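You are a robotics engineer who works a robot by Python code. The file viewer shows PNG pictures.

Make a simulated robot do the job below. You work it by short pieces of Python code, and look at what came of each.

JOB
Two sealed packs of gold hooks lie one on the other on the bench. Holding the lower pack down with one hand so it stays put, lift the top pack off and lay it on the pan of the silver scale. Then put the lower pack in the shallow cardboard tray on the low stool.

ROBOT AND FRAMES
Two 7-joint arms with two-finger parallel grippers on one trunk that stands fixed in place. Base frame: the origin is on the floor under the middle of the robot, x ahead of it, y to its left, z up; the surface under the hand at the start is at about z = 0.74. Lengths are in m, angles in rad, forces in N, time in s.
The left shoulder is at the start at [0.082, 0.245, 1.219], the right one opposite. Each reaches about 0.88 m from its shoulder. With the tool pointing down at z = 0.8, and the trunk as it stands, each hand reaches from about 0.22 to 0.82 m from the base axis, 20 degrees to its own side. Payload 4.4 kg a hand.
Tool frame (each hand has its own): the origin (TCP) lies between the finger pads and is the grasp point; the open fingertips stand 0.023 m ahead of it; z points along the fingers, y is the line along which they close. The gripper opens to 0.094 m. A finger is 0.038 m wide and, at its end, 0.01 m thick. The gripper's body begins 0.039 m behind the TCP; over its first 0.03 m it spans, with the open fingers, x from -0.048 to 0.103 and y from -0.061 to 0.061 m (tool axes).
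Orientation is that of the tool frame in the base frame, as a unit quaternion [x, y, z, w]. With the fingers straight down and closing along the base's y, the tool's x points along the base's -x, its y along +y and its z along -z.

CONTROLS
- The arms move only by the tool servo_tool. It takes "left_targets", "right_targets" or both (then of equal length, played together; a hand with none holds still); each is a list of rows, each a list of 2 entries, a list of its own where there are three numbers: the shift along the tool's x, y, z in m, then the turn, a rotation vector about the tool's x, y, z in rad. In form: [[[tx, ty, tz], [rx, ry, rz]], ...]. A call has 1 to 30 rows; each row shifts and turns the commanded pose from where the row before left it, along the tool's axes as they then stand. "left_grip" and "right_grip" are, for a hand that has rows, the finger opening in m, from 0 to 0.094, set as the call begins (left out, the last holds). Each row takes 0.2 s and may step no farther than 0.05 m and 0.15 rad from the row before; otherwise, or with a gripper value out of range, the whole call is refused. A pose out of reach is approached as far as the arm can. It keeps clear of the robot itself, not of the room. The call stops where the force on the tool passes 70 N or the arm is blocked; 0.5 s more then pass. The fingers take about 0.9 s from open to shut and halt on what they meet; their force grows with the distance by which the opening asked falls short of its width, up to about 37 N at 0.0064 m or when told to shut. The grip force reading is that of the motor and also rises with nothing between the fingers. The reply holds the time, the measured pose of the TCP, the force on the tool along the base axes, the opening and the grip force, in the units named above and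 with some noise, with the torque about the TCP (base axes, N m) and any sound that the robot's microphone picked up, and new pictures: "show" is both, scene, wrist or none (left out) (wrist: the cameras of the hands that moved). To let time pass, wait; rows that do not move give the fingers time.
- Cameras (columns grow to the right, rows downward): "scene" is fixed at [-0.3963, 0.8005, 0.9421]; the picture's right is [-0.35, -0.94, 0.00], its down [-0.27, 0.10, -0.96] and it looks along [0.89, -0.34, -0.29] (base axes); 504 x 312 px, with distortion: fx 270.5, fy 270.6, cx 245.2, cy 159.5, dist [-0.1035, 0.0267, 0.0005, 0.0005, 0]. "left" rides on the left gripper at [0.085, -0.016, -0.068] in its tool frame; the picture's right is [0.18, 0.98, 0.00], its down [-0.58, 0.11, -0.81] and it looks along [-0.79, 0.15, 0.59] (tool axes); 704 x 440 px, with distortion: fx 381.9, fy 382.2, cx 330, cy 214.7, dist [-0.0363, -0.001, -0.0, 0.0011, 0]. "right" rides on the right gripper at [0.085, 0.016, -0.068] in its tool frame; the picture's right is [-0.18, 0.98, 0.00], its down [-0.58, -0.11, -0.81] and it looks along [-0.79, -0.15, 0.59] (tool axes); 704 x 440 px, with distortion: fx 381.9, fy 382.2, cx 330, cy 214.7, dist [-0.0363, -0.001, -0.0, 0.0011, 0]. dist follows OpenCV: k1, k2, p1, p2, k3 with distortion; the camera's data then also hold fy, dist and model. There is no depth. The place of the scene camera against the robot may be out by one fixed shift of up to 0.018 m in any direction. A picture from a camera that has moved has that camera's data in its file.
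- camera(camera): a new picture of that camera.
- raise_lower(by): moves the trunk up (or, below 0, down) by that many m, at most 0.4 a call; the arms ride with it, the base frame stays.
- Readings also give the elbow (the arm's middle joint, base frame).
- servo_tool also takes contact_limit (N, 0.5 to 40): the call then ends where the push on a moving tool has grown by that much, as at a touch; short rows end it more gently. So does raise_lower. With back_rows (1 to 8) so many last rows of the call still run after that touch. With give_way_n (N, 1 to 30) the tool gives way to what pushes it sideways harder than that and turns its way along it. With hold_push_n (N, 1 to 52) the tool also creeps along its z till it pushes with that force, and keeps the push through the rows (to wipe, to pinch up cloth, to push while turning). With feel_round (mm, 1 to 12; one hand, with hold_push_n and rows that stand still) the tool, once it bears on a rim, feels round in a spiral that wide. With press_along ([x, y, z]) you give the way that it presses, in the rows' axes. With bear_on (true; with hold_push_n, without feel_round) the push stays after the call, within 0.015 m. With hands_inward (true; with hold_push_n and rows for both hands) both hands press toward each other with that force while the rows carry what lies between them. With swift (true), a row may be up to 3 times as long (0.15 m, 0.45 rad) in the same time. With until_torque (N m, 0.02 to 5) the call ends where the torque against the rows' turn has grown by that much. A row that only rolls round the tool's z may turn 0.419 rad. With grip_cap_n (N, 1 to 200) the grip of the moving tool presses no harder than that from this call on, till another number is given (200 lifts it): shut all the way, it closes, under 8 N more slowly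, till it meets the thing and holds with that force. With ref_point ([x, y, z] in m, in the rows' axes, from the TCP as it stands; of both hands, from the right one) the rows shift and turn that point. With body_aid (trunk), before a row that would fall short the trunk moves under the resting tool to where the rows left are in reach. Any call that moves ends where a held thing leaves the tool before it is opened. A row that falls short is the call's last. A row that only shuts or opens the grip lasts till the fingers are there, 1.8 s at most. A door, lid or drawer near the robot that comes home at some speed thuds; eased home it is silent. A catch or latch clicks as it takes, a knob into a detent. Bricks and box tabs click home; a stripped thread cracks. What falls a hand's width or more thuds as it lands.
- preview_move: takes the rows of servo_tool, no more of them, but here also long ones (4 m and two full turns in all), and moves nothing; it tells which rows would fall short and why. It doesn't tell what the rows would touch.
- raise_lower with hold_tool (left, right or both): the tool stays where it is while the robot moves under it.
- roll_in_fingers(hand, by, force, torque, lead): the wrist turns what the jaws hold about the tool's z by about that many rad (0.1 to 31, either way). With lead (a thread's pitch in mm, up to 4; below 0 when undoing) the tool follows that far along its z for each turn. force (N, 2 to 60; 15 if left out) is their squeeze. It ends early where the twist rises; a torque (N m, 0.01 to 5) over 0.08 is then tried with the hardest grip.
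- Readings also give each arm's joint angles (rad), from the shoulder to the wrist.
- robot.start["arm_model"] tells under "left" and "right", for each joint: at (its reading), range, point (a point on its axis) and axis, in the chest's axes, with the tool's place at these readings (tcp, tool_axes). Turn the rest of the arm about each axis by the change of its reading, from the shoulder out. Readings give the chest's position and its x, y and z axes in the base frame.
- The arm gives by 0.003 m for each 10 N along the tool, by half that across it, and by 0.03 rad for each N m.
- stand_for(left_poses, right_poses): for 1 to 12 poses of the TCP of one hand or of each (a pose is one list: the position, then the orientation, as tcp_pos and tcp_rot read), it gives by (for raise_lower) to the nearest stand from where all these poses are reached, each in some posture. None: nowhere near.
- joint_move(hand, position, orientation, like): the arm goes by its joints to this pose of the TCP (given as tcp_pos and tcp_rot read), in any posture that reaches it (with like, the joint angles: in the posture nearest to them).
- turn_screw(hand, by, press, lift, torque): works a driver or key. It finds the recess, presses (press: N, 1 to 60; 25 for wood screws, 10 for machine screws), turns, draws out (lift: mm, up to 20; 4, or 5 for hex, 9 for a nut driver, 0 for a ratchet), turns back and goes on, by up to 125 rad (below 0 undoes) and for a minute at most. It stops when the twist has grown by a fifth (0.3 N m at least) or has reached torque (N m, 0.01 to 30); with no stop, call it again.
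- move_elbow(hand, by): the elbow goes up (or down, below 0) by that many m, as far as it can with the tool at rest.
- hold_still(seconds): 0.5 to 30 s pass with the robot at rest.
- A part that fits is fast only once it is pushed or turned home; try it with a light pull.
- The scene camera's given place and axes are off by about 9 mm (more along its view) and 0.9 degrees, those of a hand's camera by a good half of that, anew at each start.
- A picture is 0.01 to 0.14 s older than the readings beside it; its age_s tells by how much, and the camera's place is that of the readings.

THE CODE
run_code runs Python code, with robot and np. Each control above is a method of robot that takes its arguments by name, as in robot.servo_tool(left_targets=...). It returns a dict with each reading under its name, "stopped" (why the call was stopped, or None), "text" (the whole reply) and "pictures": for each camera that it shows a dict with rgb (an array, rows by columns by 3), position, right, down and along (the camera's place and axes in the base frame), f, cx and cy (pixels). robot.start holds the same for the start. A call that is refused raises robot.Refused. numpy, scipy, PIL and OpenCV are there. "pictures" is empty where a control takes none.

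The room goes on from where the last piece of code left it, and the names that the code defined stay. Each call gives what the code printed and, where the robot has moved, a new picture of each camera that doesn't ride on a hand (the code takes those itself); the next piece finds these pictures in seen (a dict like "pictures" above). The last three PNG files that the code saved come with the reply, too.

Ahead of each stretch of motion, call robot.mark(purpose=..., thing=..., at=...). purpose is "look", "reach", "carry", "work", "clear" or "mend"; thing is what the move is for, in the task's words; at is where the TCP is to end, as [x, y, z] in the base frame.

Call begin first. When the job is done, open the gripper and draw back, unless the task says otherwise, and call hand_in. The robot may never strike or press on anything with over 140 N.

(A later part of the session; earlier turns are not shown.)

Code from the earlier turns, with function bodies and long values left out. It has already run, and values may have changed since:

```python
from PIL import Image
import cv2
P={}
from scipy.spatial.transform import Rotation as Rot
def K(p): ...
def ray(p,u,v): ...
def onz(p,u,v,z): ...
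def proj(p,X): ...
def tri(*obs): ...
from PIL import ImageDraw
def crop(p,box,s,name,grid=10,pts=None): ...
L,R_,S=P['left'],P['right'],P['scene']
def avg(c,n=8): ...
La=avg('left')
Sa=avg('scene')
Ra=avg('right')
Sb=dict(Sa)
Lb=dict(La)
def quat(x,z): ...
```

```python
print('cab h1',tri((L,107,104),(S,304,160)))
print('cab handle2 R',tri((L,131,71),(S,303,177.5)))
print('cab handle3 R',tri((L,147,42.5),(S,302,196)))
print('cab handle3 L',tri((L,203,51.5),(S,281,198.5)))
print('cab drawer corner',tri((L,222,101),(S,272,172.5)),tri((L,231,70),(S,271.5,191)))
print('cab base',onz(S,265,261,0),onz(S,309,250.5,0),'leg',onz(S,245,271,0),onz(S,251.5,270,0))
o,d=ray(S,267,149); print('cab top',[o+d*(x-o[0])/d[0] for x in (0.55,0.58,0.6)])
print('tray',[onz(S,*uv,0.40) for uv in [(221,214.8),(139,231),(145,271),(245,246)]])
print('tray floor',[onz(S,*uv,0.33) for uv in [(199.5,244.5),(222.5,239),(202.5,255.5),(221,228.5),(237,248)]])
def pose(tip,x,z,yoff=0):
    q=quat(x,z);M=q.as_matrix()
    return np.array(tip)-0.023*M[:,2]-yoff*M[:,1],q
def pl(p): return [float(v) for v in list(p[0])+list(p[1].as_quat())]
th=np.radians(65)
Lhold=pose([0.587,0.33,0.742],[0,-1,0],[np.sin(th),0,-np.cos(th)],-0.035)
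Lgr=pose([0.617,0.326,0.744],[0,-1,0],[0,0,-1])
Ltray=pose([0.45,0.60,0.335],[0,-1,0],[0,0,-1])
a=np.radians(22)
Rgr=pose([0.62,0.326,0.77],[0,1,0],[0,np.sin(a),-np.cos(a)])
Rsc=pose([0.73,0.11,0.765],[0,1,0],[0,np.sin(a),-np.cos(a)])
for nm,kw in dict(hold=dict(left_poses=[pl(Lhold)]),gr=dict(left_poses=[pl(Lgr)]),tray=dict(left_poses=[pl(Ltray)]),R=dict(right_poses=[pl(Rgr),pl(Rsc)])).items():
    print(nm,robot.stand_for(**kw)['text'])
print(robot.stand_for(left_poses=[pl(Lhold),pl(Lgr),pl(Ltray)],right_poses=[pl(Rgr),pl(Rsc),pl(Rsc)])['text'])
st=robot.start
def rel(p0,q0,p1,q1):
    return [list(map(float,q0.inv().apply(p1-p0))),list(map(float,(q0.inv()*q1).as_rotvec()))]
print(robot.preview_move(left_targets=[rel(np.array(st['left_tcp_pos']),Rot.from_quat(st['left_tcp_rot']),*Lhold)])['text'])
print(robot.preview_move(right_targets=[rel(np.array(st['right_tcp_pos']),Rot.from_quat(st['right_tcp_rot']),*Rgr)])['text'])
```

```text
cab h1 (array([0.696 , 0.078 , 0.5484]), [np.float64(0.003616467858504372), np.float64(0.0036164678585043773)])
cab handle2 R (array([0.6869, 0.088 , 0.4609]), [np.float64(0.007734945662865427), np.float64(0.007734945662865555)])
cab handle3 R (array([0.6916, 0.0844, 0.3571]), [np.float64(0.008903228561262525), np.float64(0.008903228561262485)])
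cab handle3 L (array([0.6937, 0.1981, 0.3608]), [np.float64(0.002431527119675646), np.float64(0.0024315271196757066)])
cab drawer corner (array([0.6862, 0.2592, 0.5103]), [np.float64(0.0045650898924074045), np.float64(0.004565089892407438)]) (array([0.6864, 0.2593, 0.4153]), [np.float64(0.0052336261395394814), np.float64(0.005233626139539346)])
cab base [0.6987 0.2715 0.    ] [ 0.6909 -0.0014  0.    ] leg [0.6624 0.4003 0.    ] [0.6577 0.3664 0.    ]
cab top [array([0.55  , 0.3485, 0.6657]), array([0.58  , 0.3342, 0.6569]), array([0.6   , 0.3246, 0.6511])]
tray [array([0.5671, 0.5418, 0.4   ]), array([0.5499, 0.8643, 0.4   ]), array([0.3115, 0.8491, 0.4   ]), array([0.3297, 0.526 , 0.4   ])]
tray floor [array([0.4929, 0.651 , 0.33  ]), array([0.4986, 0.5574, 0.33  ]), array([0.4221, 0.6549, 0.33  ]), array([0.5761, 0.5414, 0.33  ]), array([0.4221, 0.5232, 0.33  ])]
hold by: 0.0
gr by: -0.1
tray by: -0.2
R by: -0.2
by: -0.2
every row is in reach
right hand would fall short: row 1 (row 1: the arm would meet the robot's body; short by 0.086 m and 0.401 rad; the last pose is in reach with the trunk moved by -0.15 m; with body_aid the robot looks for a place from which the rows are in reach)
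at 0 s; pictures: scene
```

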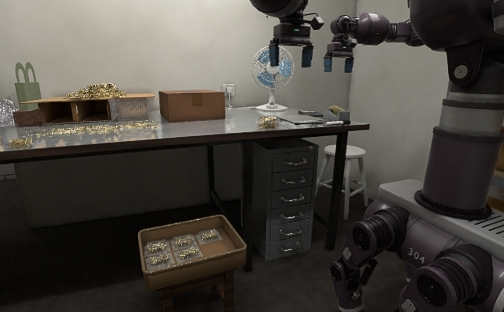

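```python
robot.mark(purpose='reach',thing='the two packs of gold hooks',at=[0.327,0.386,0.793])
r=robot.raise_lower(by=-0.2,hold_tool='right')
print(r['text']); last=r
L1=avg('left',4)
im=Image.fromarray(L1['rgb']);im.resize((1408,880),Image.LANCZOS).save('a.png')
```

```text
time: 3.7
left_tcp_pos: [0.2881, 0.387, 0.6884]
left_tcp_rot: [0.0, 0.953, 0.0, -0.304]
left_wrist_force: [0.3, 0.4, 0.5]
left_wrist_torque: [0.0, 0.01, 0.0]
left_grip_width: 0.0939
left_finger_force: 0.1
left_joint angles: [-0.239, 1.377, 0.215, 2.505, 1.328, -1.592, 0.805]
left_elbow: [0.1677, 0.6125, 0.9712]
right_tcp_pos: [0.561, 0.0295, 0.99]
right_tcp_rot: [0.0, 1.0, 0.0, 0.001]
right_wrist_force: [-0.4, -0.4, 0.3]
right_wrist_torque: [0.0, 0.0, 0.0]
right_grip_width: 0.094
right_finger_force: 0.0
right_joint angles: [2.201, 0.661, -0.853, 2.082, -1.419, 2.011, -1.222]
right_elbow: [0.6376, -0.2746, 1.0002]
trunk travel left (down, up): [-0.03, 0.359]
chest position: [0.2128, 0.0002, 1.0238]
chest axes: [[0.7077, 0.0, -0.7065], [0.0, 1.0, 0.0], [0.7065, 0.0, 0.7077]]
the left hand was carried 0.039 m aside
at 4 s; pictures: scene, a.png
```

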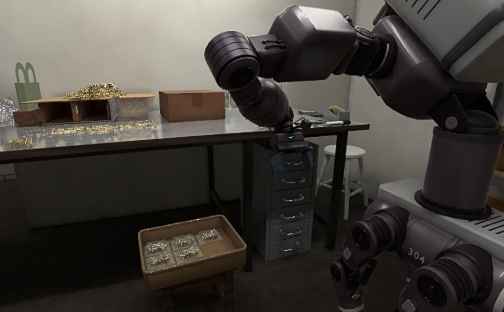

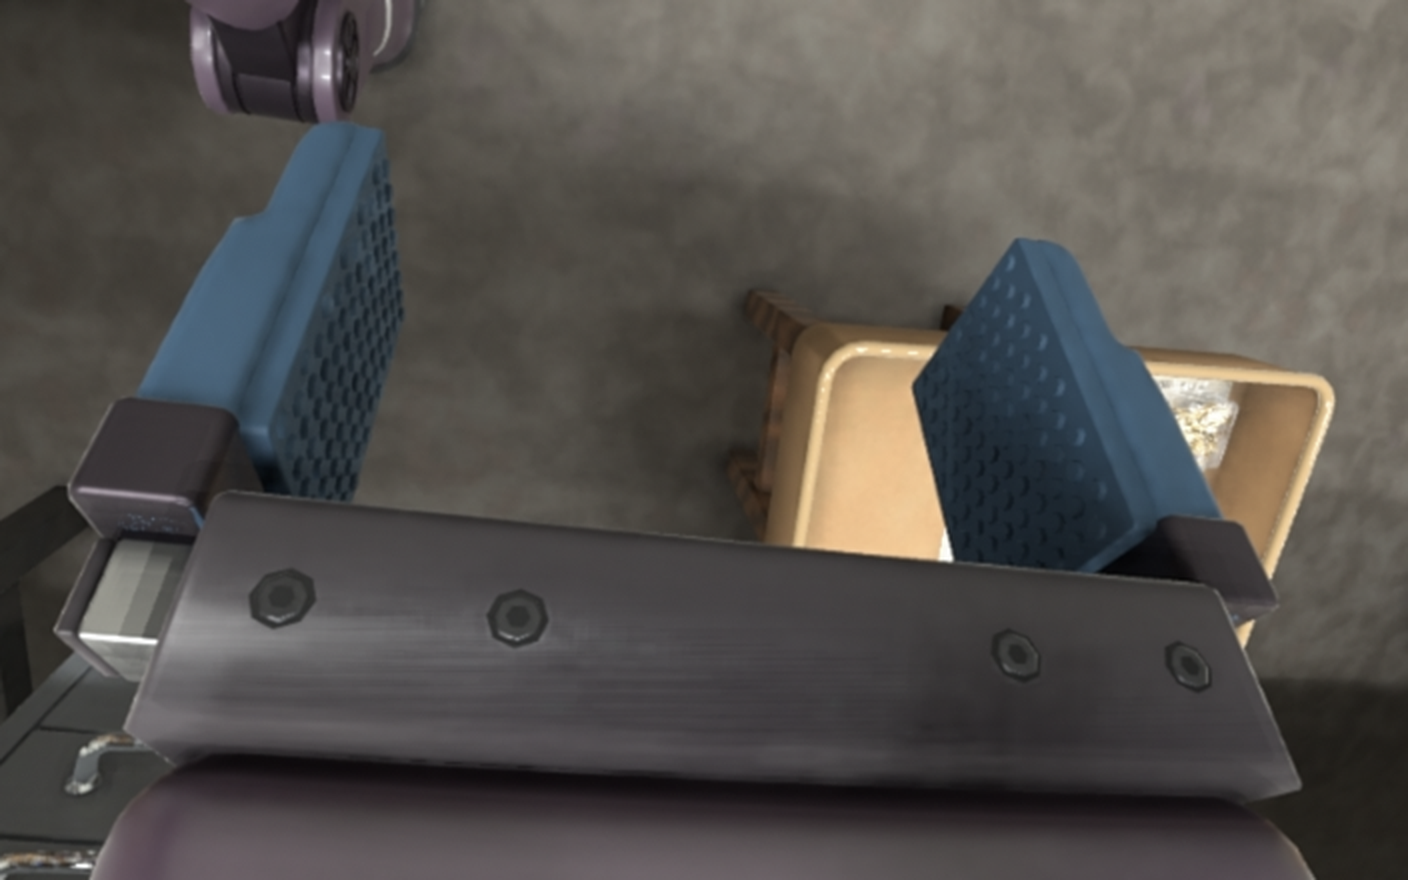

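```python
from scipy.optimize import least_squares
AM=robot.start['arm_model']
def fk(h,q,rd=None,full=False):
    rd=rd or last
    m=AM[h];Rm=np.eye(3);t=np.zeros(3);pts=[]
    for i in range(7):
        p=np.array(m['point'][i]);a=np.array(m['axis'][i]);a=a/np.linalg.norm(a)
        pts.append(Rm@p+t)
        Ri=Rot.from_rotvec(a*(q[i]-m['at'][i])).as_matrix()
        t=Rm@(p-Ri@p)+t;Rm=Rm@Ri
    C=np.array(rd['chest axes']).T;c=np.array(rd['chest position'])
    pos=C@(Rm@np.array(m['tcp'])+t)+c
    M=C@Rm@np.array(m['tool_axes']).T
    if full: return pos,Rot.from_matrix(M),[C@p+c for p in pts]
    return pos,Rot.from_matrix(M)
def cur(h,rd=None):
    rd=rd or last
    return np.array(rd[h+'_tcp_pos']),Rot.from_quat(rd[h+'_tcp_rot'])
for h in ('left','right'):
    p,q,pts=fk(h,last[h+'_joint angles'],full=True);print(p,q.as_quat(),pts[1],pts[3],pts[5])
def ik(h,P_,q0,w=0.02):
    rg=np.array(AM[h]['range']);q0=np.clip(q0,rg[:,0]+1e-3,rg[:,1]-1e-3)
    def f(q,w):
        p,r=fk(h,q);return np.r_[(p-P_[0])*5,(r*P_[1].inv()).as_rotvec(),w*(q-q0)]
    s=least_squares(f,q0,bounds=(rg[:,0],rg[:,1]),args=(w,))
    return s.x,np.linalg.norm(s.fun[:6])
def interp(A,B,n):
    rv=(A[1].inv()*B[1]).as_rotvec()
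    return [(A[0]+(B[0]-A[0])*k/n,A[1]*Rot.from_rotvec(rv*k/n)) for k in range(1,n+1)]
def track(h,path,q):
    for P_ in path: q,e=ik(h,P_,q)
    return q,e
for t in (55,65):
  for xs in (-1,1):
    th=np.radians(t)
    H=pose([0.587,0.33,0.742],[0,xs,0],[np.sin(th),0,-np.cos(th)],xs*0.035)
    q,e=track('left',interp(cur('left'),H,12),np.array(last['left_joint angles']))
    print('L',t,xs,q,round(e,4),fk('left',q,full=True)[2][3])
    print('   ',robot.preview_move(left_targets=[rel(*cur('left'),*H)])['text'])
for ph in (10,15,20,25,30):
  for xs in (1,-1):
    a=np.radians(ph)
    G=pose([0.62,0.326,0.77],[0,xs,0],[0,np.sin(a),-np.cos(a)])
    q,e=track('right',interp(cur('right'),G,12),np.array(last['right_joint angles']))
    print('R',ph,xs,q,round(e,4),fk('right',q,full=True)[2][3])
    print('   ',robot.preview_move(right_targets=[rel(*cur('right'),*G)])['text'])
```

```text
[0.2876 0.3868 0.6888] [-0.0004  0.9526  0.0008 -0.3044] [0.2237 0.2448 1.0138] [0.1684 0.6142 0.9732] [0.3815 0.3867 0.8207]
[0.5598 0.0308 0.9916] [0.0003 1.     0.0005 0.0009] [ 0.2629 -0.2343  1.0206] [ 0.6362 -0.2719  1.0019] [0.5595 0.0306 1.1537]
L 55 -1 [ 0.1771  1.2204 -0.0372  2.5133 -0.0731 -0.9794  2.829 ] 0.033 [0.195  0.5934 0.8713]
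    left hand would fall short: row 1 (row 1: joint 4, 7 at its end (1 is at the shoulder); short by 0.063 m and 0.506 rad; another posture of the arm reaches the last pose; with body_aid the robot looks for a place from which the rows are in reach)
L 55 1 [-1.1382  2.0618  0.9635  2.461  -0.3538 -1.1624  0.5732] 0.0001 [0.3809 0.5806 1.0571]
    left hand would fall short: row 1 (row 1: joint 1, 4 at its end (1 is at the shoulder); short by 0.241 m and 1.885 rad; another posture of the arm reaches the last pose; with body_aid the robot looks for a place from which the rows are in reach)
L 65 -1 [ 0.1658  0.6697  0.1159  2.487  -0.0551 -0.7979  2.275 ] 0.0002 [0.0933 0.4772 0.7455]
    left hand would fall short: row 1 (row 1: joint 4, 7 at its end (1 is at the shoulder); short by 0.059 m and 0.489 rad; another posture of the arm reaches the last pose; with body_aid the robot looks for a place from which the rows are in reach)
L 65 1 [-1.1283  2.1575  0.8433  2.4114 -0.5765 -1.343   0.7194] 0.0001 [0.4079 0.5673 1.0417]
    left hand would fall short: row 1 (row 1: joint 1, 4 at its end (1 is at the shoulder); short by 0.245 m and 1.99 rad; another posture of the arm reaches the last pose; with body_aid the robot looks for a place from which the rows are in reach)
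R 10 1 [ 2.113   0.0035 -1.1106  1.1334 -1.9854  1.5456 -0.0584] 0.0001 [ 0.5709 -0.0475  0.9139]
    right hand would fall short: row 1 (row 1: the arm would meet the robot's body; short by 0.033 m and 0.14 rad; no clear posture reaches the last pose from here; it does with the tool turned by [0.262, 0.0, 0.0] rad about the base axes; with body_aid the robot looks for a place from which the rows are in reach)
R 10 -1 [ 2.4102  0.1025 -1.5563  1.2199 -1.5789  1.1921 -3.002 ] 0.0888 [ 0.593  -0.0541  1.015 ]
    right hand would fall short: row 1 (row 1: the arm would meet the robot's body; short by 0.055 m and 0.227 rad; no clear posture reaches the last pose from here; it does with the tool turned by [0.262, 0.0, 0.0] rad about the base axes; with body_aid the robot looks for a place from which the rows are in reach)
R 15 1 [ 2.0691  0.0374 -1.086   1.2051 -2.016   1.4905 -0.0489] 0.0001 [ 0.5747 -0.0625  0.9003]
    right hand would fall short: row 1 (row 1: the arm would meet the robot's body; short by 0.022 m and 0.105 rad; no clear posture reaches the last pose from here; it does with the tool turned by [0.192, 0.175, 0.052] rad about the base axes; with body_aid the robot looks for a place from which the rows are in reach)
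R 15 -1 [ 2.4061  0.1407 -1.5694  1.2691 -1.5823  1.0972 -3.002 ] 0.0677 [ 0.5997 -0.0669  1.0161]
    right hand would fall short: row 1 (row 1: the arm would meet the robot's body; short by 0.037 m and 0.157 rad; the last pose is in reach with the trunk moved by 0.05 m; with body_aid the robot looks for a place from which the rows are in reach)
R 20 1 [ 2.0233  0.0667 -1.061   1.269  -2.0477  1.4342 -0.0457] 0.0001 [ 0.5764 -0.0766  0.8859]
    right hand would fall short: row 1 (row 1: the arm would meet the robot's body; short by 0.018 m and 0.087 rad; another posture of the arm reaches the last pose; with body_aid the robot looks for a place from which the rows are in reach)
R 20 -1 [ 2.401   0.1775 -1.5839  1.3151 -1.5881  0.9993 -3.002 ] 0.0485 [ 0.6057 -0.0796  1.0166]
    right hand would fall short: row 1 (row 1: the arm would meet the robot's body; short by 0.018 m and 0.087 rad; the last pose is in reach with the trunk moved by 0.05 m; with body_aid the robot looks for a place from which the rows are in reach)
R 25 1 [ 1.9756  0.0917 -1.0354  1.3257 -2.0797  1.3766 -0.0488] 0.0001 [ 0.576  -0.0898  0.8706]
    every row is in reach
R 25 -1 [ 2.392   0.2123 -1.5965  1.3571 -1.5994  0.9015 -3.002 ] 0.0309 [ 0.611  -0.0921  1.0155]
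    right hand would fall short: row 1 (row 1: joint 7 at its end (1 is at the shoulder); short by 0.006 m and 0.017 rad; another posture of the arm reaches the last pose; with body_aid the robot looks for a place from which the rows are in reach)
R 30 1 [ 1.9258  0.1122 -1.0089  1.3757 -2.1111  1.3178 -0.0584] 0.0001 [ 0.5736 -0.102   0.8547]
    every row is in reach
R 30 -1 [ 2.3684  0.2453 -1.5934  1.3951 -1.6292  0.8167 -3.002 ] 0.0152 [ 0.6159 -0.1053  1.0091]
    every row is in reach
at 4 s; pictures: scene
```

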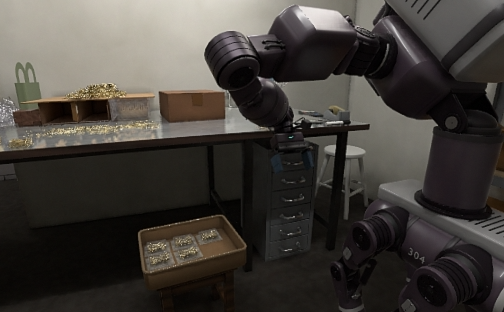

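```python
o,d=ray(L,200,116.5);print('bench underside',o+d*(0.5535-o[0])/d[0])
print('tape roll',tri((S,333,105.5),(R_,245,160)),'front',tri((S,343,111),(R_,215,77)))
def rows_of(A,path):
    out=[];c=A
    for B in path: out.append(rel(*c,*B));c=B
    return out
def maxstep(rows): return max(np.linalg.norm(r[0]) for r in rows),max(np.linalg.norm(r[1]) for r in rows)
th=np.radians(70);W=0.064
qH=quat([0,-1,0],[np.sin(th),0,-np.cos(th)])
def Lh(c): return pose(c,[0,-1,0],[np.sin(th),0,-np.cos(th)],-W/2)
def wrist(Pq): return Pq[0]-0.162*Pq[1].as_matrix()[:,2]
def sm(s): return s*s*(3-2*s)
def bez(pts,s):
    pts=[np.array(p,float) for p in pts]
    while len(pts)>1: pts=[a*(1-s)+b*s for a,b in zip(pts[:-1],pts[1:])]
    return pts[0]
A=cur('left');Pre=Lh([0.545,0.34,0.752])
print(wrist(A),wrist(Pre))
def lpath(n,ctrl,ang=None):
    rv=(A[1].inv()*qH).as_rotvec();out=[]
    for k in range(1,n+1):
        s=k/n
        q=A[1]*Rot.from_rotvec(rv*min(1,s/0.88))
        w=bez([wrist(A)]+ctrl+[wrist(Pre)],s)
        out.append((w+0.162*q.as_matrix()[:,2],q))
    return out
lp=lpath(22,[[0.35,0.40,0.77],[0.32,0.39,0.76]])
lr=rows_of(A,lp);print(maxstep(lr))
q=np.array(last['left_joint angles'])
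for Pq in lp:
    q,e=ik('left',Pq,q)
    tips=[Pq[0]+Pq[1].apply([x,y,0.023]) for x in(-.019,.019) for y in (-.045,.045)]
    t=max(tips,key=lambda t:t[0])
    print(q,round(e,3),t)
print(robot.preview_move(left_targets=lr)['text'])
```

```text
bench underside [0.5535 0.2762 0.7122]
tape roll (array([ 0.7049, -0.0772,  0.8121]), [np.float64(0.004518931373583213), np.float64(0.00451893137358309)]) front (array([ 0.6302, -0.0778,  0.7931]), [np.float64(0.005169760216861036), np.float64(0.005169760216861029)])
[0.3819 0.387  0.8205] [0.3602 0.34   0.7852]
(np.float64(0.017264187354458293), np.float64(0.1165167706963307))
[-0.2219  1.3172  0.2001  2.4952  1.2889 -1.5308  0.8333] 0.0 [0.3023 0.3319 0.6473]
[-0.2095  1.2569  0.1914  2.4877  1.2491 -1.4717  0.8625] 0.0 [0.3156 0.3229 0.6381]
[-0.1996  1.1963  0.1875  2.4809  1.2095 -1.413   0.8901] 0.0 [0.3301 0.3151 0.6308]
[-0.1912  1.1353  0.1874  2.475   1.1704 -1.3548  0.9168] 0.0 [0.3454 0.3086 0.6257]
[-0.1835  1.0742  0.1902  2.4699  1.1318 -1.2972  0.9428] 0.0 [0.3614 0.3035 0.6227]
[-0.176   1.0129  0.1955  2.4658  1.0939 -1.2402  0.9685] 0.0 [0.3778 0.2999 0.6217]
[-0.1682  0.9513  0.203   2.4627  1.0566 -1.1842  0.9942] 0.0 [0.3945 0.2978 0.6228]
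[-0.1597  0.8893  0.2122  2.4607  1.0198 -1.1293  1.0201] 0.0 [0.4111 0.2972 0.6258]
[-0.1502  0.8268  0.2231  2.4598  0.9832 -1.0759  1.0465] 0.0 [0.4275 0.2981 0.6306]
[-0.1393  0.7636  0.2354  2.4601  0.9466 -1.0242  1.0735] 0.0 [0.4434 0.3006 0.6372]
[-0.1266  0.6997  0.2491  2.4615  0.9097 -0.9745  1.1013] 0.0 [0.4586 0.3044 0.6455]
[-0.1119  0.6346  0.2643  2.4641  0.8723 -0.9273  1.1299] 0.0 [0.4729 0.3096 0.6552]
[-0.0948  0.5682  0.2808  2.4679  0.8341 -0.8826  1.1592] 0.0 [0.4862 0.316  0.6663]
[-0.075   0.5004  0.2987  2.4728  0.7949 -0.8409  1.1892] 0.0 [0.4982 0.3235 0.6785]
[-0.052   0.431   0.3182  2.4789  0.7546 -0.8021  1.2195] 0.0 [0.5089 0.332  0.6918]
[-0.0255  0.3598  0.3392  2.4861  0.7129 -0.7663  1.2498] 0.0 [0.5182 0.3412 0.7058]
[ 0.005   0.287   0.362   2.4943  0.6698 -0.7334  1.28  ] 0.0 [0.5259 0.351  0.7205]
[ 0.0398  0.2126  0.3865  2.5033  0.6254 -0.703   1.3095] 0.0 [0.5321 0.3612 0.7357]
[ 0.0794  0.137   0.4129  2.5132  0.5794 -0.6747  1.3382] 0.0 [0.5366 0.3716 0.7511]
[ 0.0614  0.2163  0.3572  2.5133  0.4295 -0.6061  1.5356] 0.01 [0.5402 0.3717 0.7582]
[ 0.0357  0.3561  0.2774  2.5133  0.2131 -0.569   1.8187] 0.019 [0.5444 0.3656 0.761 ]
[ 0.0232  0.5149  0.1958  2.5133 -0.0383 -0.5736  2.1472] 0.03 [0.5494 0.359  0.7642]
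left hand would fall short: row 19, 20, 21, 22 (row 19: joint 4 at its end (1 is at the shoulder); short by 0.013 m and 0.087 rad; another posture of the arm reaches the last pose; with body_aid the robot looks for a place from which the rows are in reach)
at 4 s; pictures: scene
```

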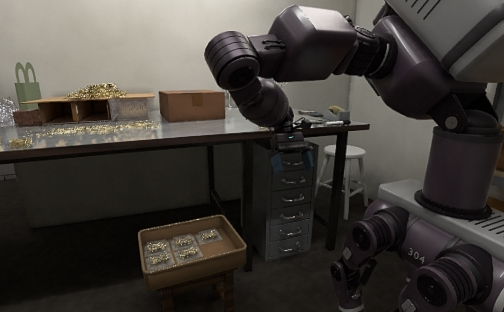

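```python
th=np.radians(72);W=0.066
qH=quat([0,-1,0],[np.sin(th),0,-np.cos(th)])
Pre=Lh([0.566,0.345,0.752]);print(wrist(Pre))
def lpath(n,ctrl,fin):
    rv=(A[1].inv()*qH).as_rotvec();out=[]
    for k in range(1,n+1):
        s=k/n
        u=min(1,s/fin); u=0.7*u+0.3*sm(u)
        q=A[1]*Rot.from_rotvec(rv*u)
        w=bez([wrist(A)]+ctrl+[wrist(Pre)],s)
        out.append((w+0.162*q.as_matrix()[:,2],q))
    return out
N=24
lp=lpath(N,[[0.36,0.42,0.80],[0.32,0.45,0.78],[0.32,0.42,0.78]],0.78)
lr=rows_of(A,lp);print(maxstep(lr))
q=np.array(last['left_joint angles'])
for Pq in lp:
    q,e=ik('left',Pq,q)
    tips=[Pq[0]+Pq[1].apply([x,y,0.023]) for x in(-.019,.019) for y in (-W/2-.01,-W/2)]
    t=max(tips,key=lambda t:t[0])
    print(q,round(e,3),t,min(t[2] for t in tips).round(3),fk('left',q,full=True)[2][3])
print(robot.preview_move(left_targets=lr)['text'])
ph=np.radians(27)
qG=quat([0,1,0],[0,np.sin(ph),-np.cos(ph)])
def Rg(tip): return pose(tip,[0,1,0],[0,np.sin(ph),-np.cos(ph)])
RPre=Rg([0.62,0.305,0.865])
B=cur('right')
rp=[(B[0]+(RPre[0]-B[0])*sm(k/N),B[1]*Rot.from_rotvec((B[1].inv()*RPre[1]).as_rotvec()*sm(k/N))) for k in range(1,N+1)]
rr=rows_of(B,rp);print(maxstep(rr))
q,e=track('right',rp,np.array(last['right_joint angles']));print(q,e,fk('right',q,full=True)[2][3])
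print(robot.preview_move(right_targets=rr)['text'])
print(robot.preview_move(left_targets=lr,right_targets=rr)['text'])
```

```text
[0.3799 0.345  0.7778]
(np.float64(0.017011483752544913), np.float64(0.1398511850527565))
[-0.2482  1.3277  0.2293  2.4937  1.3035 -1.5432  0.8095] 0.0 [0.299  0.3401 0.6514] 0.651 [0.1523 0.6104 0.9652]
[-0.2551  1.274   0.2437  2.4845  1.2786 -1.4907  0.8192] 0.0 [0.3098 0.3359 0.6449] 0.644 [0.1352 0.6054 0.9563]
[-0.2587  1.2162  0.2583  2.4759  1.254  -1.4338  0.8311] 0.0 [0.3227 0.3318 0.6396] 0.639 [0.1176 0.5988 0.9463]
[-0.2592  1.155   0.2734  2.4679  1.2302 -1.3733  0.8451] 0.0 [0.3377 0.3282 0.6358] 0.634 [0.0998 0.5906 0.9352]
[-0.2566  1.0909  0.289   2.4605  1.2072 -1.3102  0.8609] 0.0 [0.3544 0.3257 0.6339] 0.632 [0.0822 0.5808 0.9232]
[-0.2509  1.0247  0.3053  2.4539  1.1849 -1.2451  0.8786] 0.0 [0.3725 0.3246 0.6342] 0.632 [0.0653 0.5693 0.9102]
[-0.2422  0.9569  0.3223  2.4482  1.1633 -1.179   0.8983] 0.0 [0.3915 0.3251 0.6368] 0.634 [0.0493 0.5562 0.8964]
[-0.2306  0.888   0.3401  2.4436  1.142  -1.1126  0.9201] 0.0 [0.4109 0.3276 0.6417] 0.638 [0.0347 0.5416 0.8819]
[-0.2159  0.8186  0.3586  2.44    1.1202 -1.0469  0.9442] 0.0 [0.4301 0.332  0.6489] 0.644 [0.0218 0.5255 0.8667]
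[-0.1984  0.7491  0.3777  2.4377  1.0974 -0.9828  0.9708] 0.0 [0.4484 0.3383 0.6582] 0.653 [0.0107 0.5081 0.8509]
[-0.1778  0.6795  0.3973  2.4366  1.0725 -0.9215  1.0001] 0.0 [0.4654 0.3463 0.6691] 0.662 [0.0017 0.4896 0.8347]
[-0.154   0.6099  0.4174  2.437   1.0449 -0.8639  1.0318] 0.0 [0.4806 0.3557 0.6813] 0.673 [-0.0051  0.4699  0.8181]
[-0.1271  0.5405  0.4378  2.4387  1.0138 -0.8113  1.0657] 0.0 [0.4937 0.366  0.6944] 0.685 [-0.0095  0.4493  0.8011]
[-0.0968  0.471   0.4585  2.4418  0.9789 -0.7646  1.101 ] 0.0 [0.5047 0.3768 0.7078] 0.698 [-0.0114  0.4276  0.784 ]
[-0.0631  0.4018  0.4793  2.4462  0.9404 -0.7244  1.1366] 0.0 [0.5136 0.3873 0.7211] 0.711 [-0.0108  0.4051  0.7669]
[-0.0262  0.3332  0.4997  2.4519  0.8984 -0.6909  1.1714] 0.0 [0.5205 0.3972 0.734 ] 0.723 [-0.0075  0.3819  0.7501]
[ 0.0135  0.2659  0.5192  2.4585  0.8539 -0.664   1.2039] 0.0 [0.5259 0.4059 0.7459] 0.736 [-0.0018  0.3584  0.734 ]
[ 0.0555  0.2008  0.5367  2.4658  0.8073 -0.6432  1.2331] 0.0 [0.5302 0.4128 0.7567] 0.747 [0.0063 0.3349 0.719 ]
[ 0.0919  0.1507  0.5437  2.473   0.764  -0.636   1.2526] 0.0 [0.534  0.4144 0.7635] 0.754 [0.0147 0.3161 0.7076]
[ 0.1134  0.1308  0.5285  2.4794  0.7293 -0.6538  1.2561] 0.0 [0.5388 0.4063 0.763 ] 0.753 [0.0208 0.308  0.7016]
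[ 0.1389  0.1089  0.5113  2.4852  0.6901 -0.6739  1.2596] 0.0 [0.5446 0.3972 0.7626] 0.753 [0.0282 0.2988 0.6949]
[ 0.1682  0.0849  0.4917  2.49    0.6464 -0.6959  1.2625] 0.0 [0.5516 0.3871 0.7622] 0.753 [0.037  0.2886 0.6878]
[ 0.2012  0.0589  0.4698  2.4929  0.5986 -0.7189  1.2644] 0.0 [0.5597 0.376  0.7619] 0.752 [0.0472 0.2773 0.6804]
[ 0.2377  0.031   0.4456  2.4933  0.547  -0.7421  1.265 ] 0.0 [0.5691 0.364  0.7615] 0.752 [0.0588 0.265  0.6731]
every row is in reach
(np.float64(0.0181429928821784), np.float64(0.10137576686995615))
[ 2.0927  0.1763 -0.968   1.4581 -1.9592  1.4606  0.0315] 3.9127290233164555e-06 [ 0.6015 -0.1072  0.9188]
every row is in reach
every row is in reach
at 4 s; pictures: scene
```

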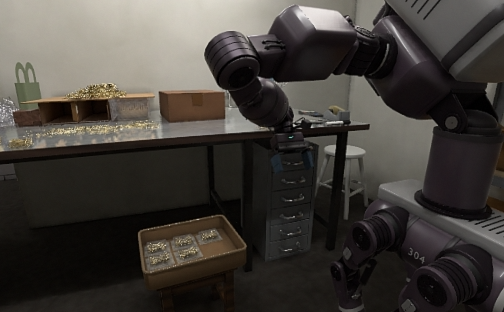

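```python
RPre=Rg([0.62,0.338,0.865])
rp=[(B[0]+(RPre[0]-B[0])*sm(k/N),B[1]*Rot.from_rotvec((B[1].inv()*RPre[1]).as_rotvec()*sm(k/N))) for k in range(1,N+1)]
rr=rows_of(B,rp);print(maxstep(rr))
t=robot.preview_move(left_targets=lr,right_targets=rr)['text'];print(t)
def show(c,name,n=4,s=2):
    p=avg(c,n);Image.fromarray(p['rgb']).resize((p['rgb'].shape[1]*s,p['rgb'].shape[0]*s),Image.LANCZOS).save(name);return p
if t.startswith('every row'):
    robot.mark(purpose='reach',thing='lower pack (left hand) and top pack (right hand)',at=[float(v) for v in Pre[0]])
    last=robot.servo_tool(left_targets=lr,right_targets=rr,left_grip=W,right_grip=0.076)
    print(last['text']);print(Pre[0],Pre[1].as_quat(),RPre[0],RPre[1].as_quat())
    L2=show('left','a.png');R2=show('right','b.png')
```

```text
(np.float64(0.020035512138436), np.float64(0.10137576686995615))
every row is in reach
time: 9.5
left_tcp_pos: [0.5342, 0.3446, 0.7266]
left_tcp_rot: [-0.573, 0.574, -0.414, 0.413]
left_wrist_force: [0.5, -0.5, 0.4]
left_wrist_torque: [-0.01, 0.0, 0.03]
left_grip_width: 0.0661
left_finger_force: 0.0
left_joint angles: [0.237, 0.044, 0.44, 2.503, 0.529, -0.747, 1.29]
left_elbow: [0.0621, 0.2683, 0.6696]
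right_tcp_pos: [0.6191, 0.3289, 0.8857]
right_tcp_rot: [0.688, 0.688, 0.163, -0.165]
right_wrist_force: [-0.3, 0.1, -0.6]
right_wrist_torque: [-0.01, 0.01, 0.0]
right_grip_width: 0.0758
right_finger_force: 0.0
right_joint angles: [2.37, 0.204, -1.29, 1.335, -1.653, 1.168, 0.075]
right_elbow: [0.6157, -0.0896, 1.0128]
left joints allow a turn about the tool's z of: [6.283, -0.175]
right joints allow a turn about the tool's z of: [0.0, -2.967]
trunk travel left (down, up): [-0.03, 0.359]
chest position: [0.2151, -0.0006, 1.0204]
chest axes: [[0.7024, -0.0001, -0.7118], [0.0, 1.0, -0.0002], [0.7118, 0.0001, 0.7024]]
[0.5339 0.345  0.7277] [ 0.5721 -0.5721  0.4156 -0.4156] [0.62   0.3276 0.8855] [ 0.6876  0.6876  0.1651 -0.1651]
at 9 s; pictures: scene, a.png, b.png
```

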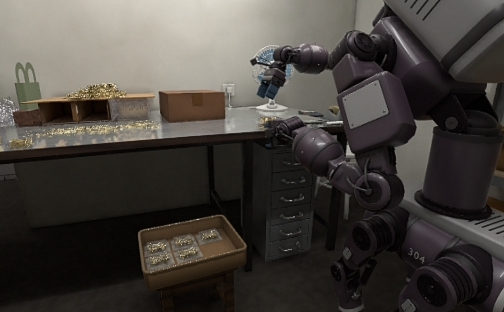

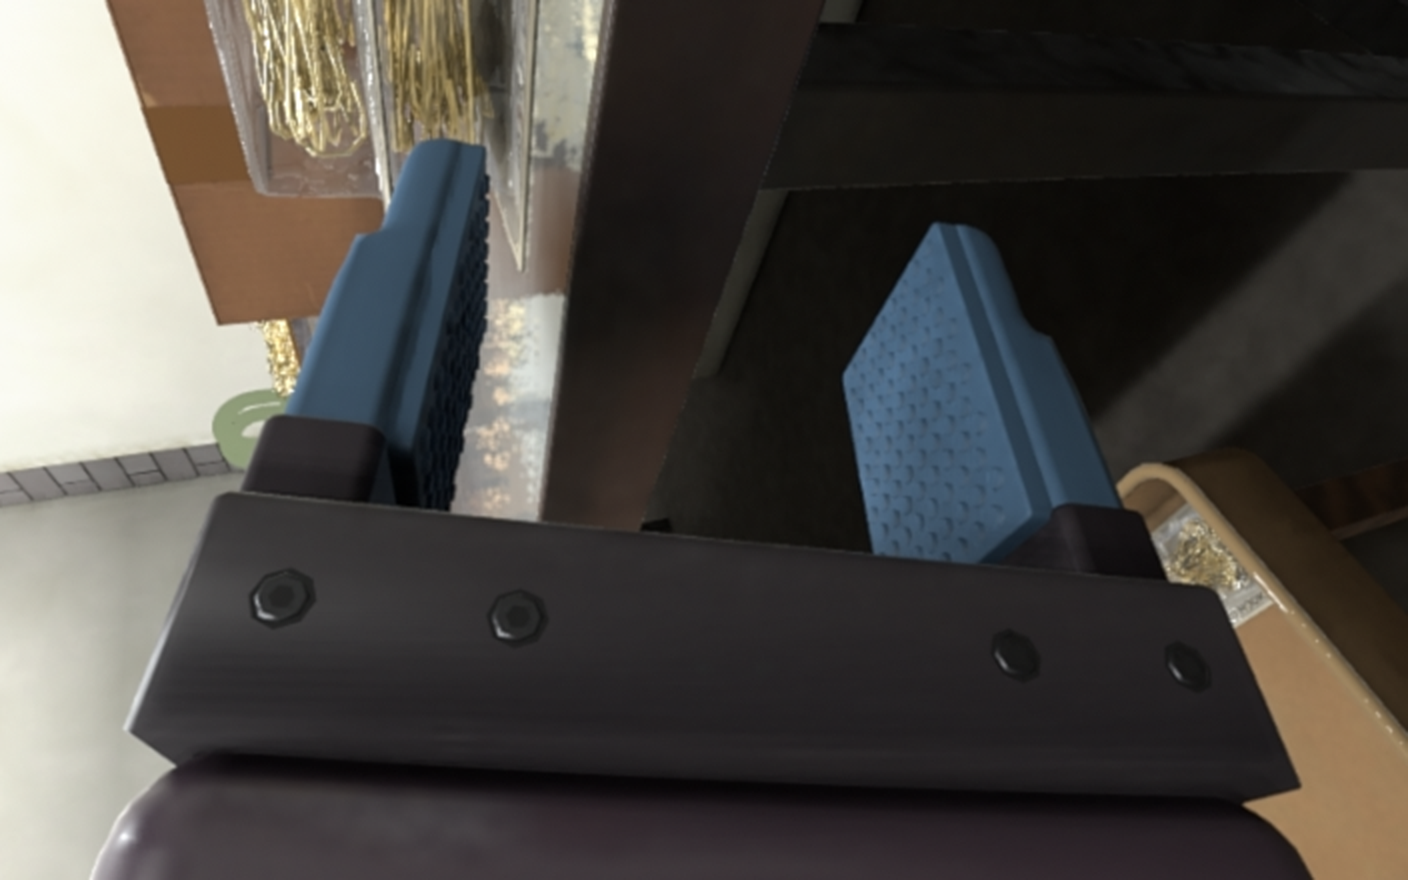

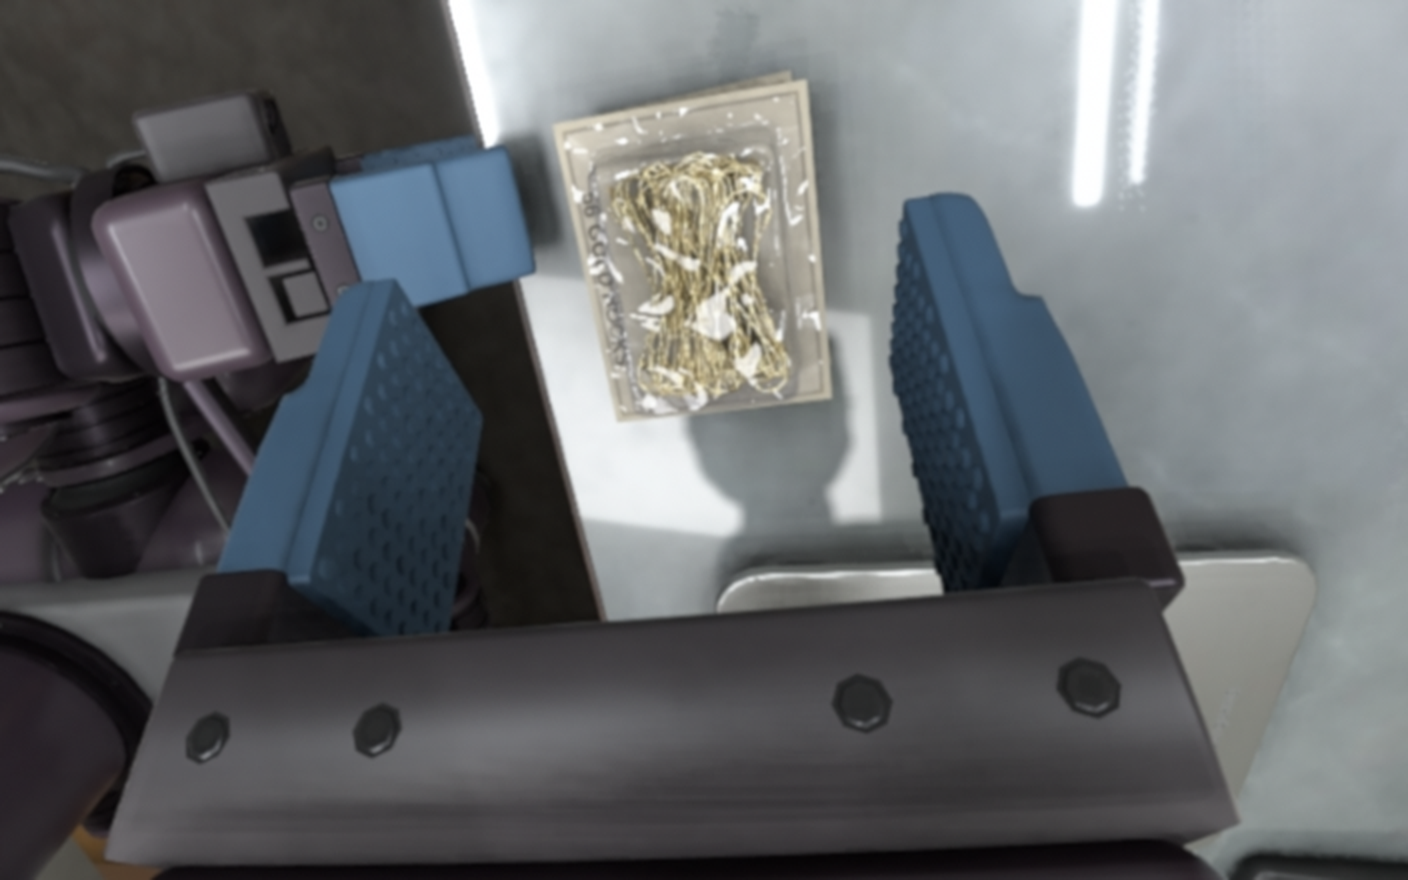

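```python
L2=avg('left',8);R2=avg('right',8)
crop(L2,(100,0,320,190),6,'a.png')
crop(R2,(210,20,440,230),6,'b.png')
for k in ('position','right','down','along'): print(k,L2[k],R2[k])
def tool2base(h,v,rd=None):
    p,q=cur(h,rd);return p+q.apply(v)
tipsL=[tool2base('left',[x,y,0.023]) for x in (0.019,-0.019) for y in (-W/2,-W/2-0.01)]
print(np.array(tipsL));print(proj(L2,tipsL));print(proj(R2,tipsL))
for z in (0.755,0.76,0.765):
    print(z,[onz(R2,*uv,z)[:2] for uv in [(277,62),(403.5,40),(415.5,199.5),(308.5,210.5)]])
print('top corners',tri((R2,277,62),(La,277,175.3)),tri((R2,403.5,40),(La,272.7,210.8)),tri((R2,415.5,199.5),(La,199.7,202.3),(Ra,656.3,14.8)),tri((R2,308.5,210.5),(La,199,165.5)),sep='\n')
print('lower NL',tri((L2,260.5,135.5),(La,277.3,160)))
print('lower FL',onz(R2,395,35.5,0.74))
```

```text
position [0.4747 0.2589 0.7632] [0.6363 0.375  0.9851]
right [-0.3102 -0.183  -0.9329] [ 0.9824 -0.1657 -0.0859]
down [-0.7991  0.5819  0.1516] [-0.1088 -0.8823  0.458 ]
along [ 0.5152  0.7924 -0.3267] [-0.1517 -0.4407 -0.8847]
[[0.5664 0.3255 0.7507]
 [0.5696 0.3255 0.7601]
 [0.5665 0.3635 0.7506]
 [0.5696 0.3635 0.7601]]
[[224.8236  82.1584]
 [187.5077  76.6607]
 [228.3183 173.9919]
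 [199.3073 170.5083]]
[[266.0344 125.5333]
 [267.3342 128.6965]
 [251.028   62.2656]
 [251.7937  63.026 ]]
0.755 [array([0.5829, 0.3614]), array([0.6547, 0.3614]), array([0.6545, 0.2645]), array([0.5828, 0.2654])]
0.76 [array([0.584 , 0.3617]), array([0.6543, 0.3616]), array([0.6541, 0.2669]), array([0.5839, 0.2677])]
0.765 [array([0.5852, 0.362 ]), array([0.6539, 0.3619]), array([0.6537, 0.2693]), array([0.5851, 0.2701])]
top corners
(array([0.5841, 0.3667, 0.761 ]), [np.float64(0.00500677200175519), np.float64(0.005006772001755309)])
(array([0.6539, 0.3666, 0.7618]), [np.float64(0.0048446719948952765), np.float64(0.0048446719948953545)])
(array([0.6557, 0.2729, 0.7632]), [np.float64(0.004452731231192219), np.float64(0.005460731238744406), np.float64(0.003563714554583327)])
(array([0.5845, 0.2765, 0.7632]), [np.float64(0.006545825615457352), np.float64(0.006545825615457367)])
lower NL (array([0.5888, 0.3694, 0.733 ]), [np.float64(0.0014109199270881053), np.float64(0.0014109199270880433)])
lower FL [0.6513 0.3636 0.74  ]
at 9 s; pictures: a.png, b.png
```

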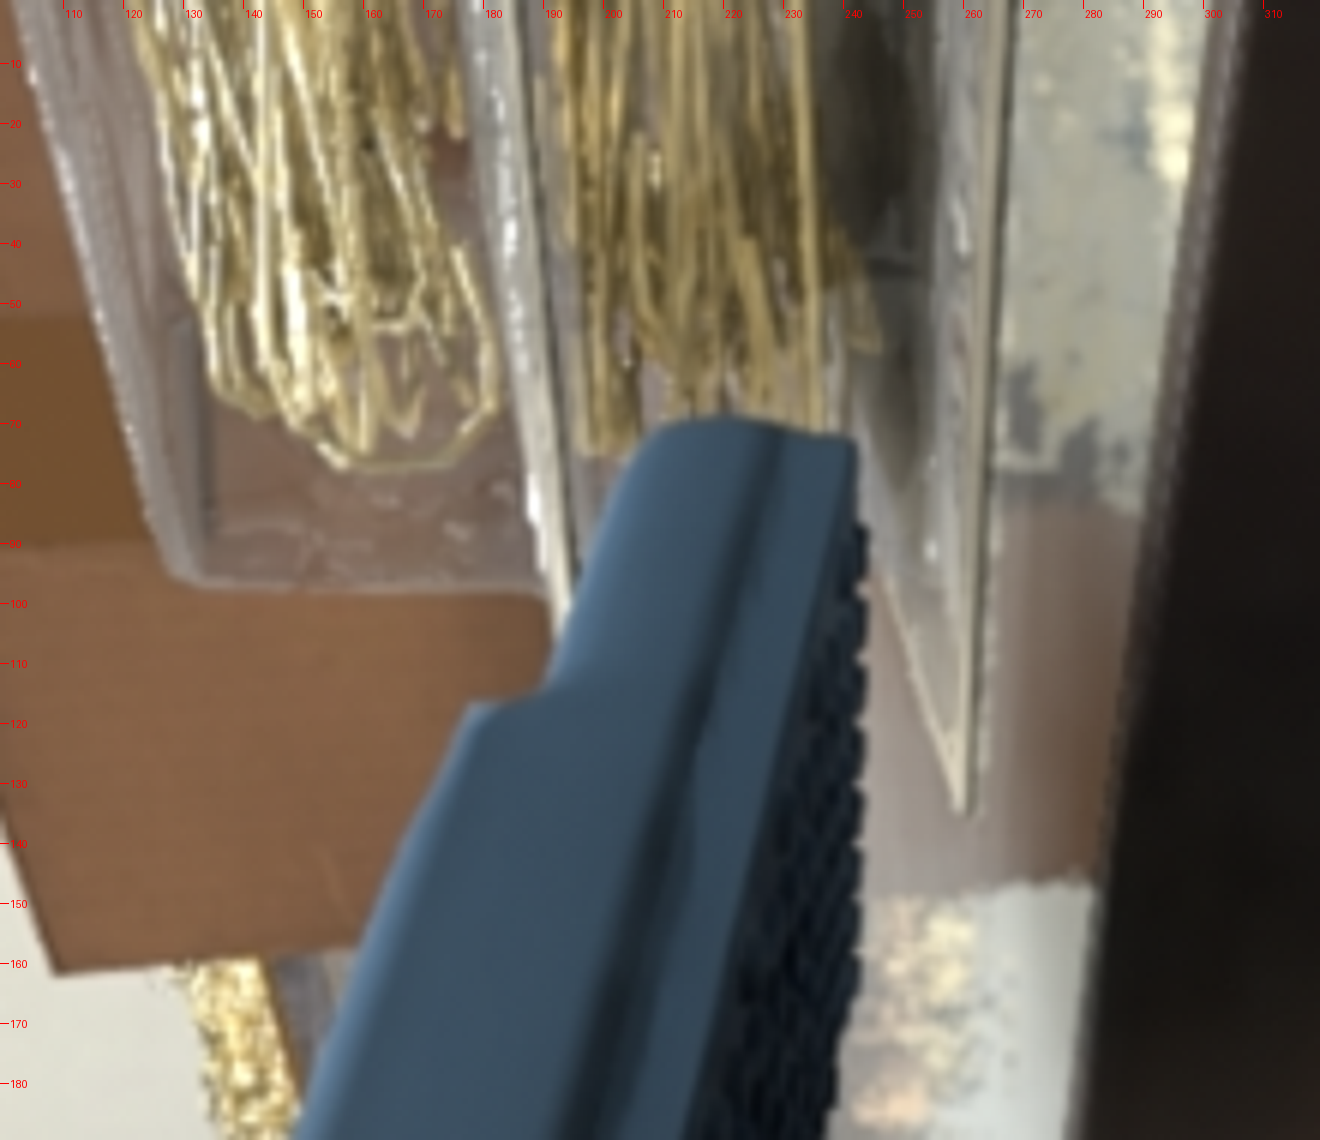

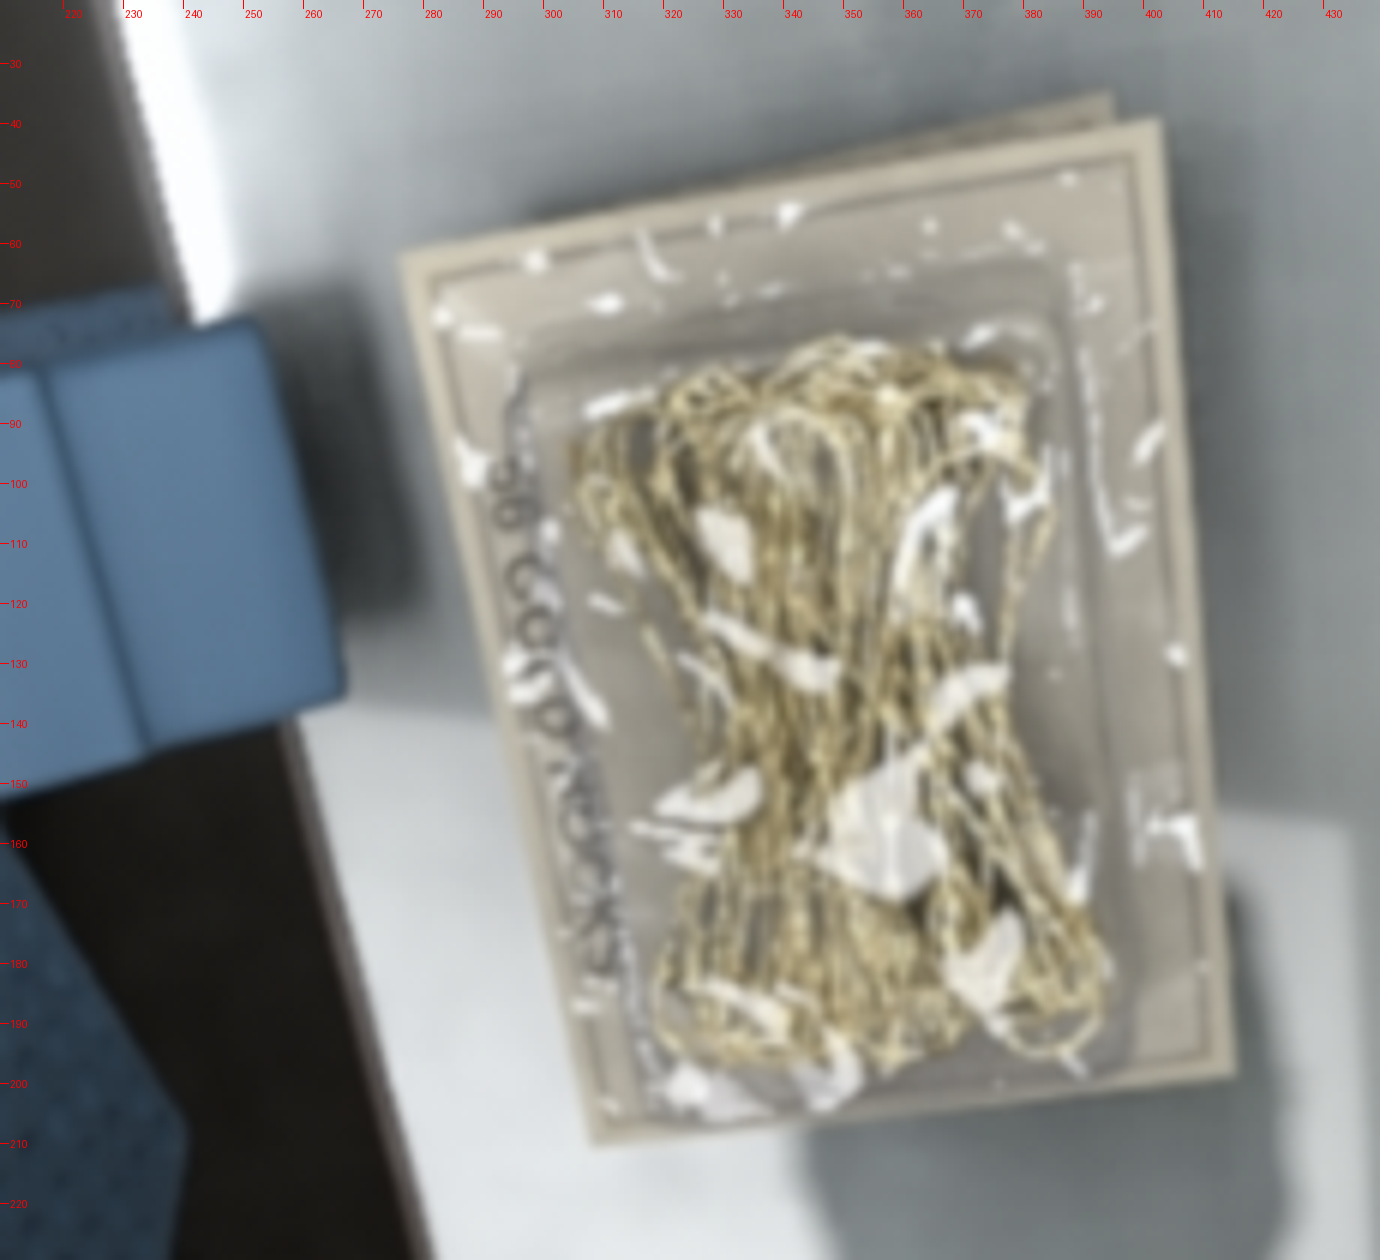

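```python
def bright(p,g=0.6):
    q=dict(p);q['rgb']=(255*(p['rgb']/255.)**g).astype(np.uint8);return q
crop(bright(L2),(400,90,560,290),6,'a.png')
crop(bright(R2),(150,120,260,320),6,'b.png')
crop(bright(R2),(425,80,545,280),6,'c.png')
rd2=last
for h,p,w in(('left',L2,W),('right',R2,0.0758)):
    print(h,proj(p,[tool2base(h,[x,y,0.023]) for y in (-w/2,w/2) for x in (0.019,-0.019)]))
```

```text
left [[224.8236  82.1584]
 [228.3183 173.9919]
 [449.96   117.1417]
 [406.7654 195.6789]]
right [[193.3878 121.1962]
 [239.6672 198.1633]
 [450.5377  80.2946]
 [443.9173 172.8962]]
at 9 s; pictures: a.png, b.png, c.png
```

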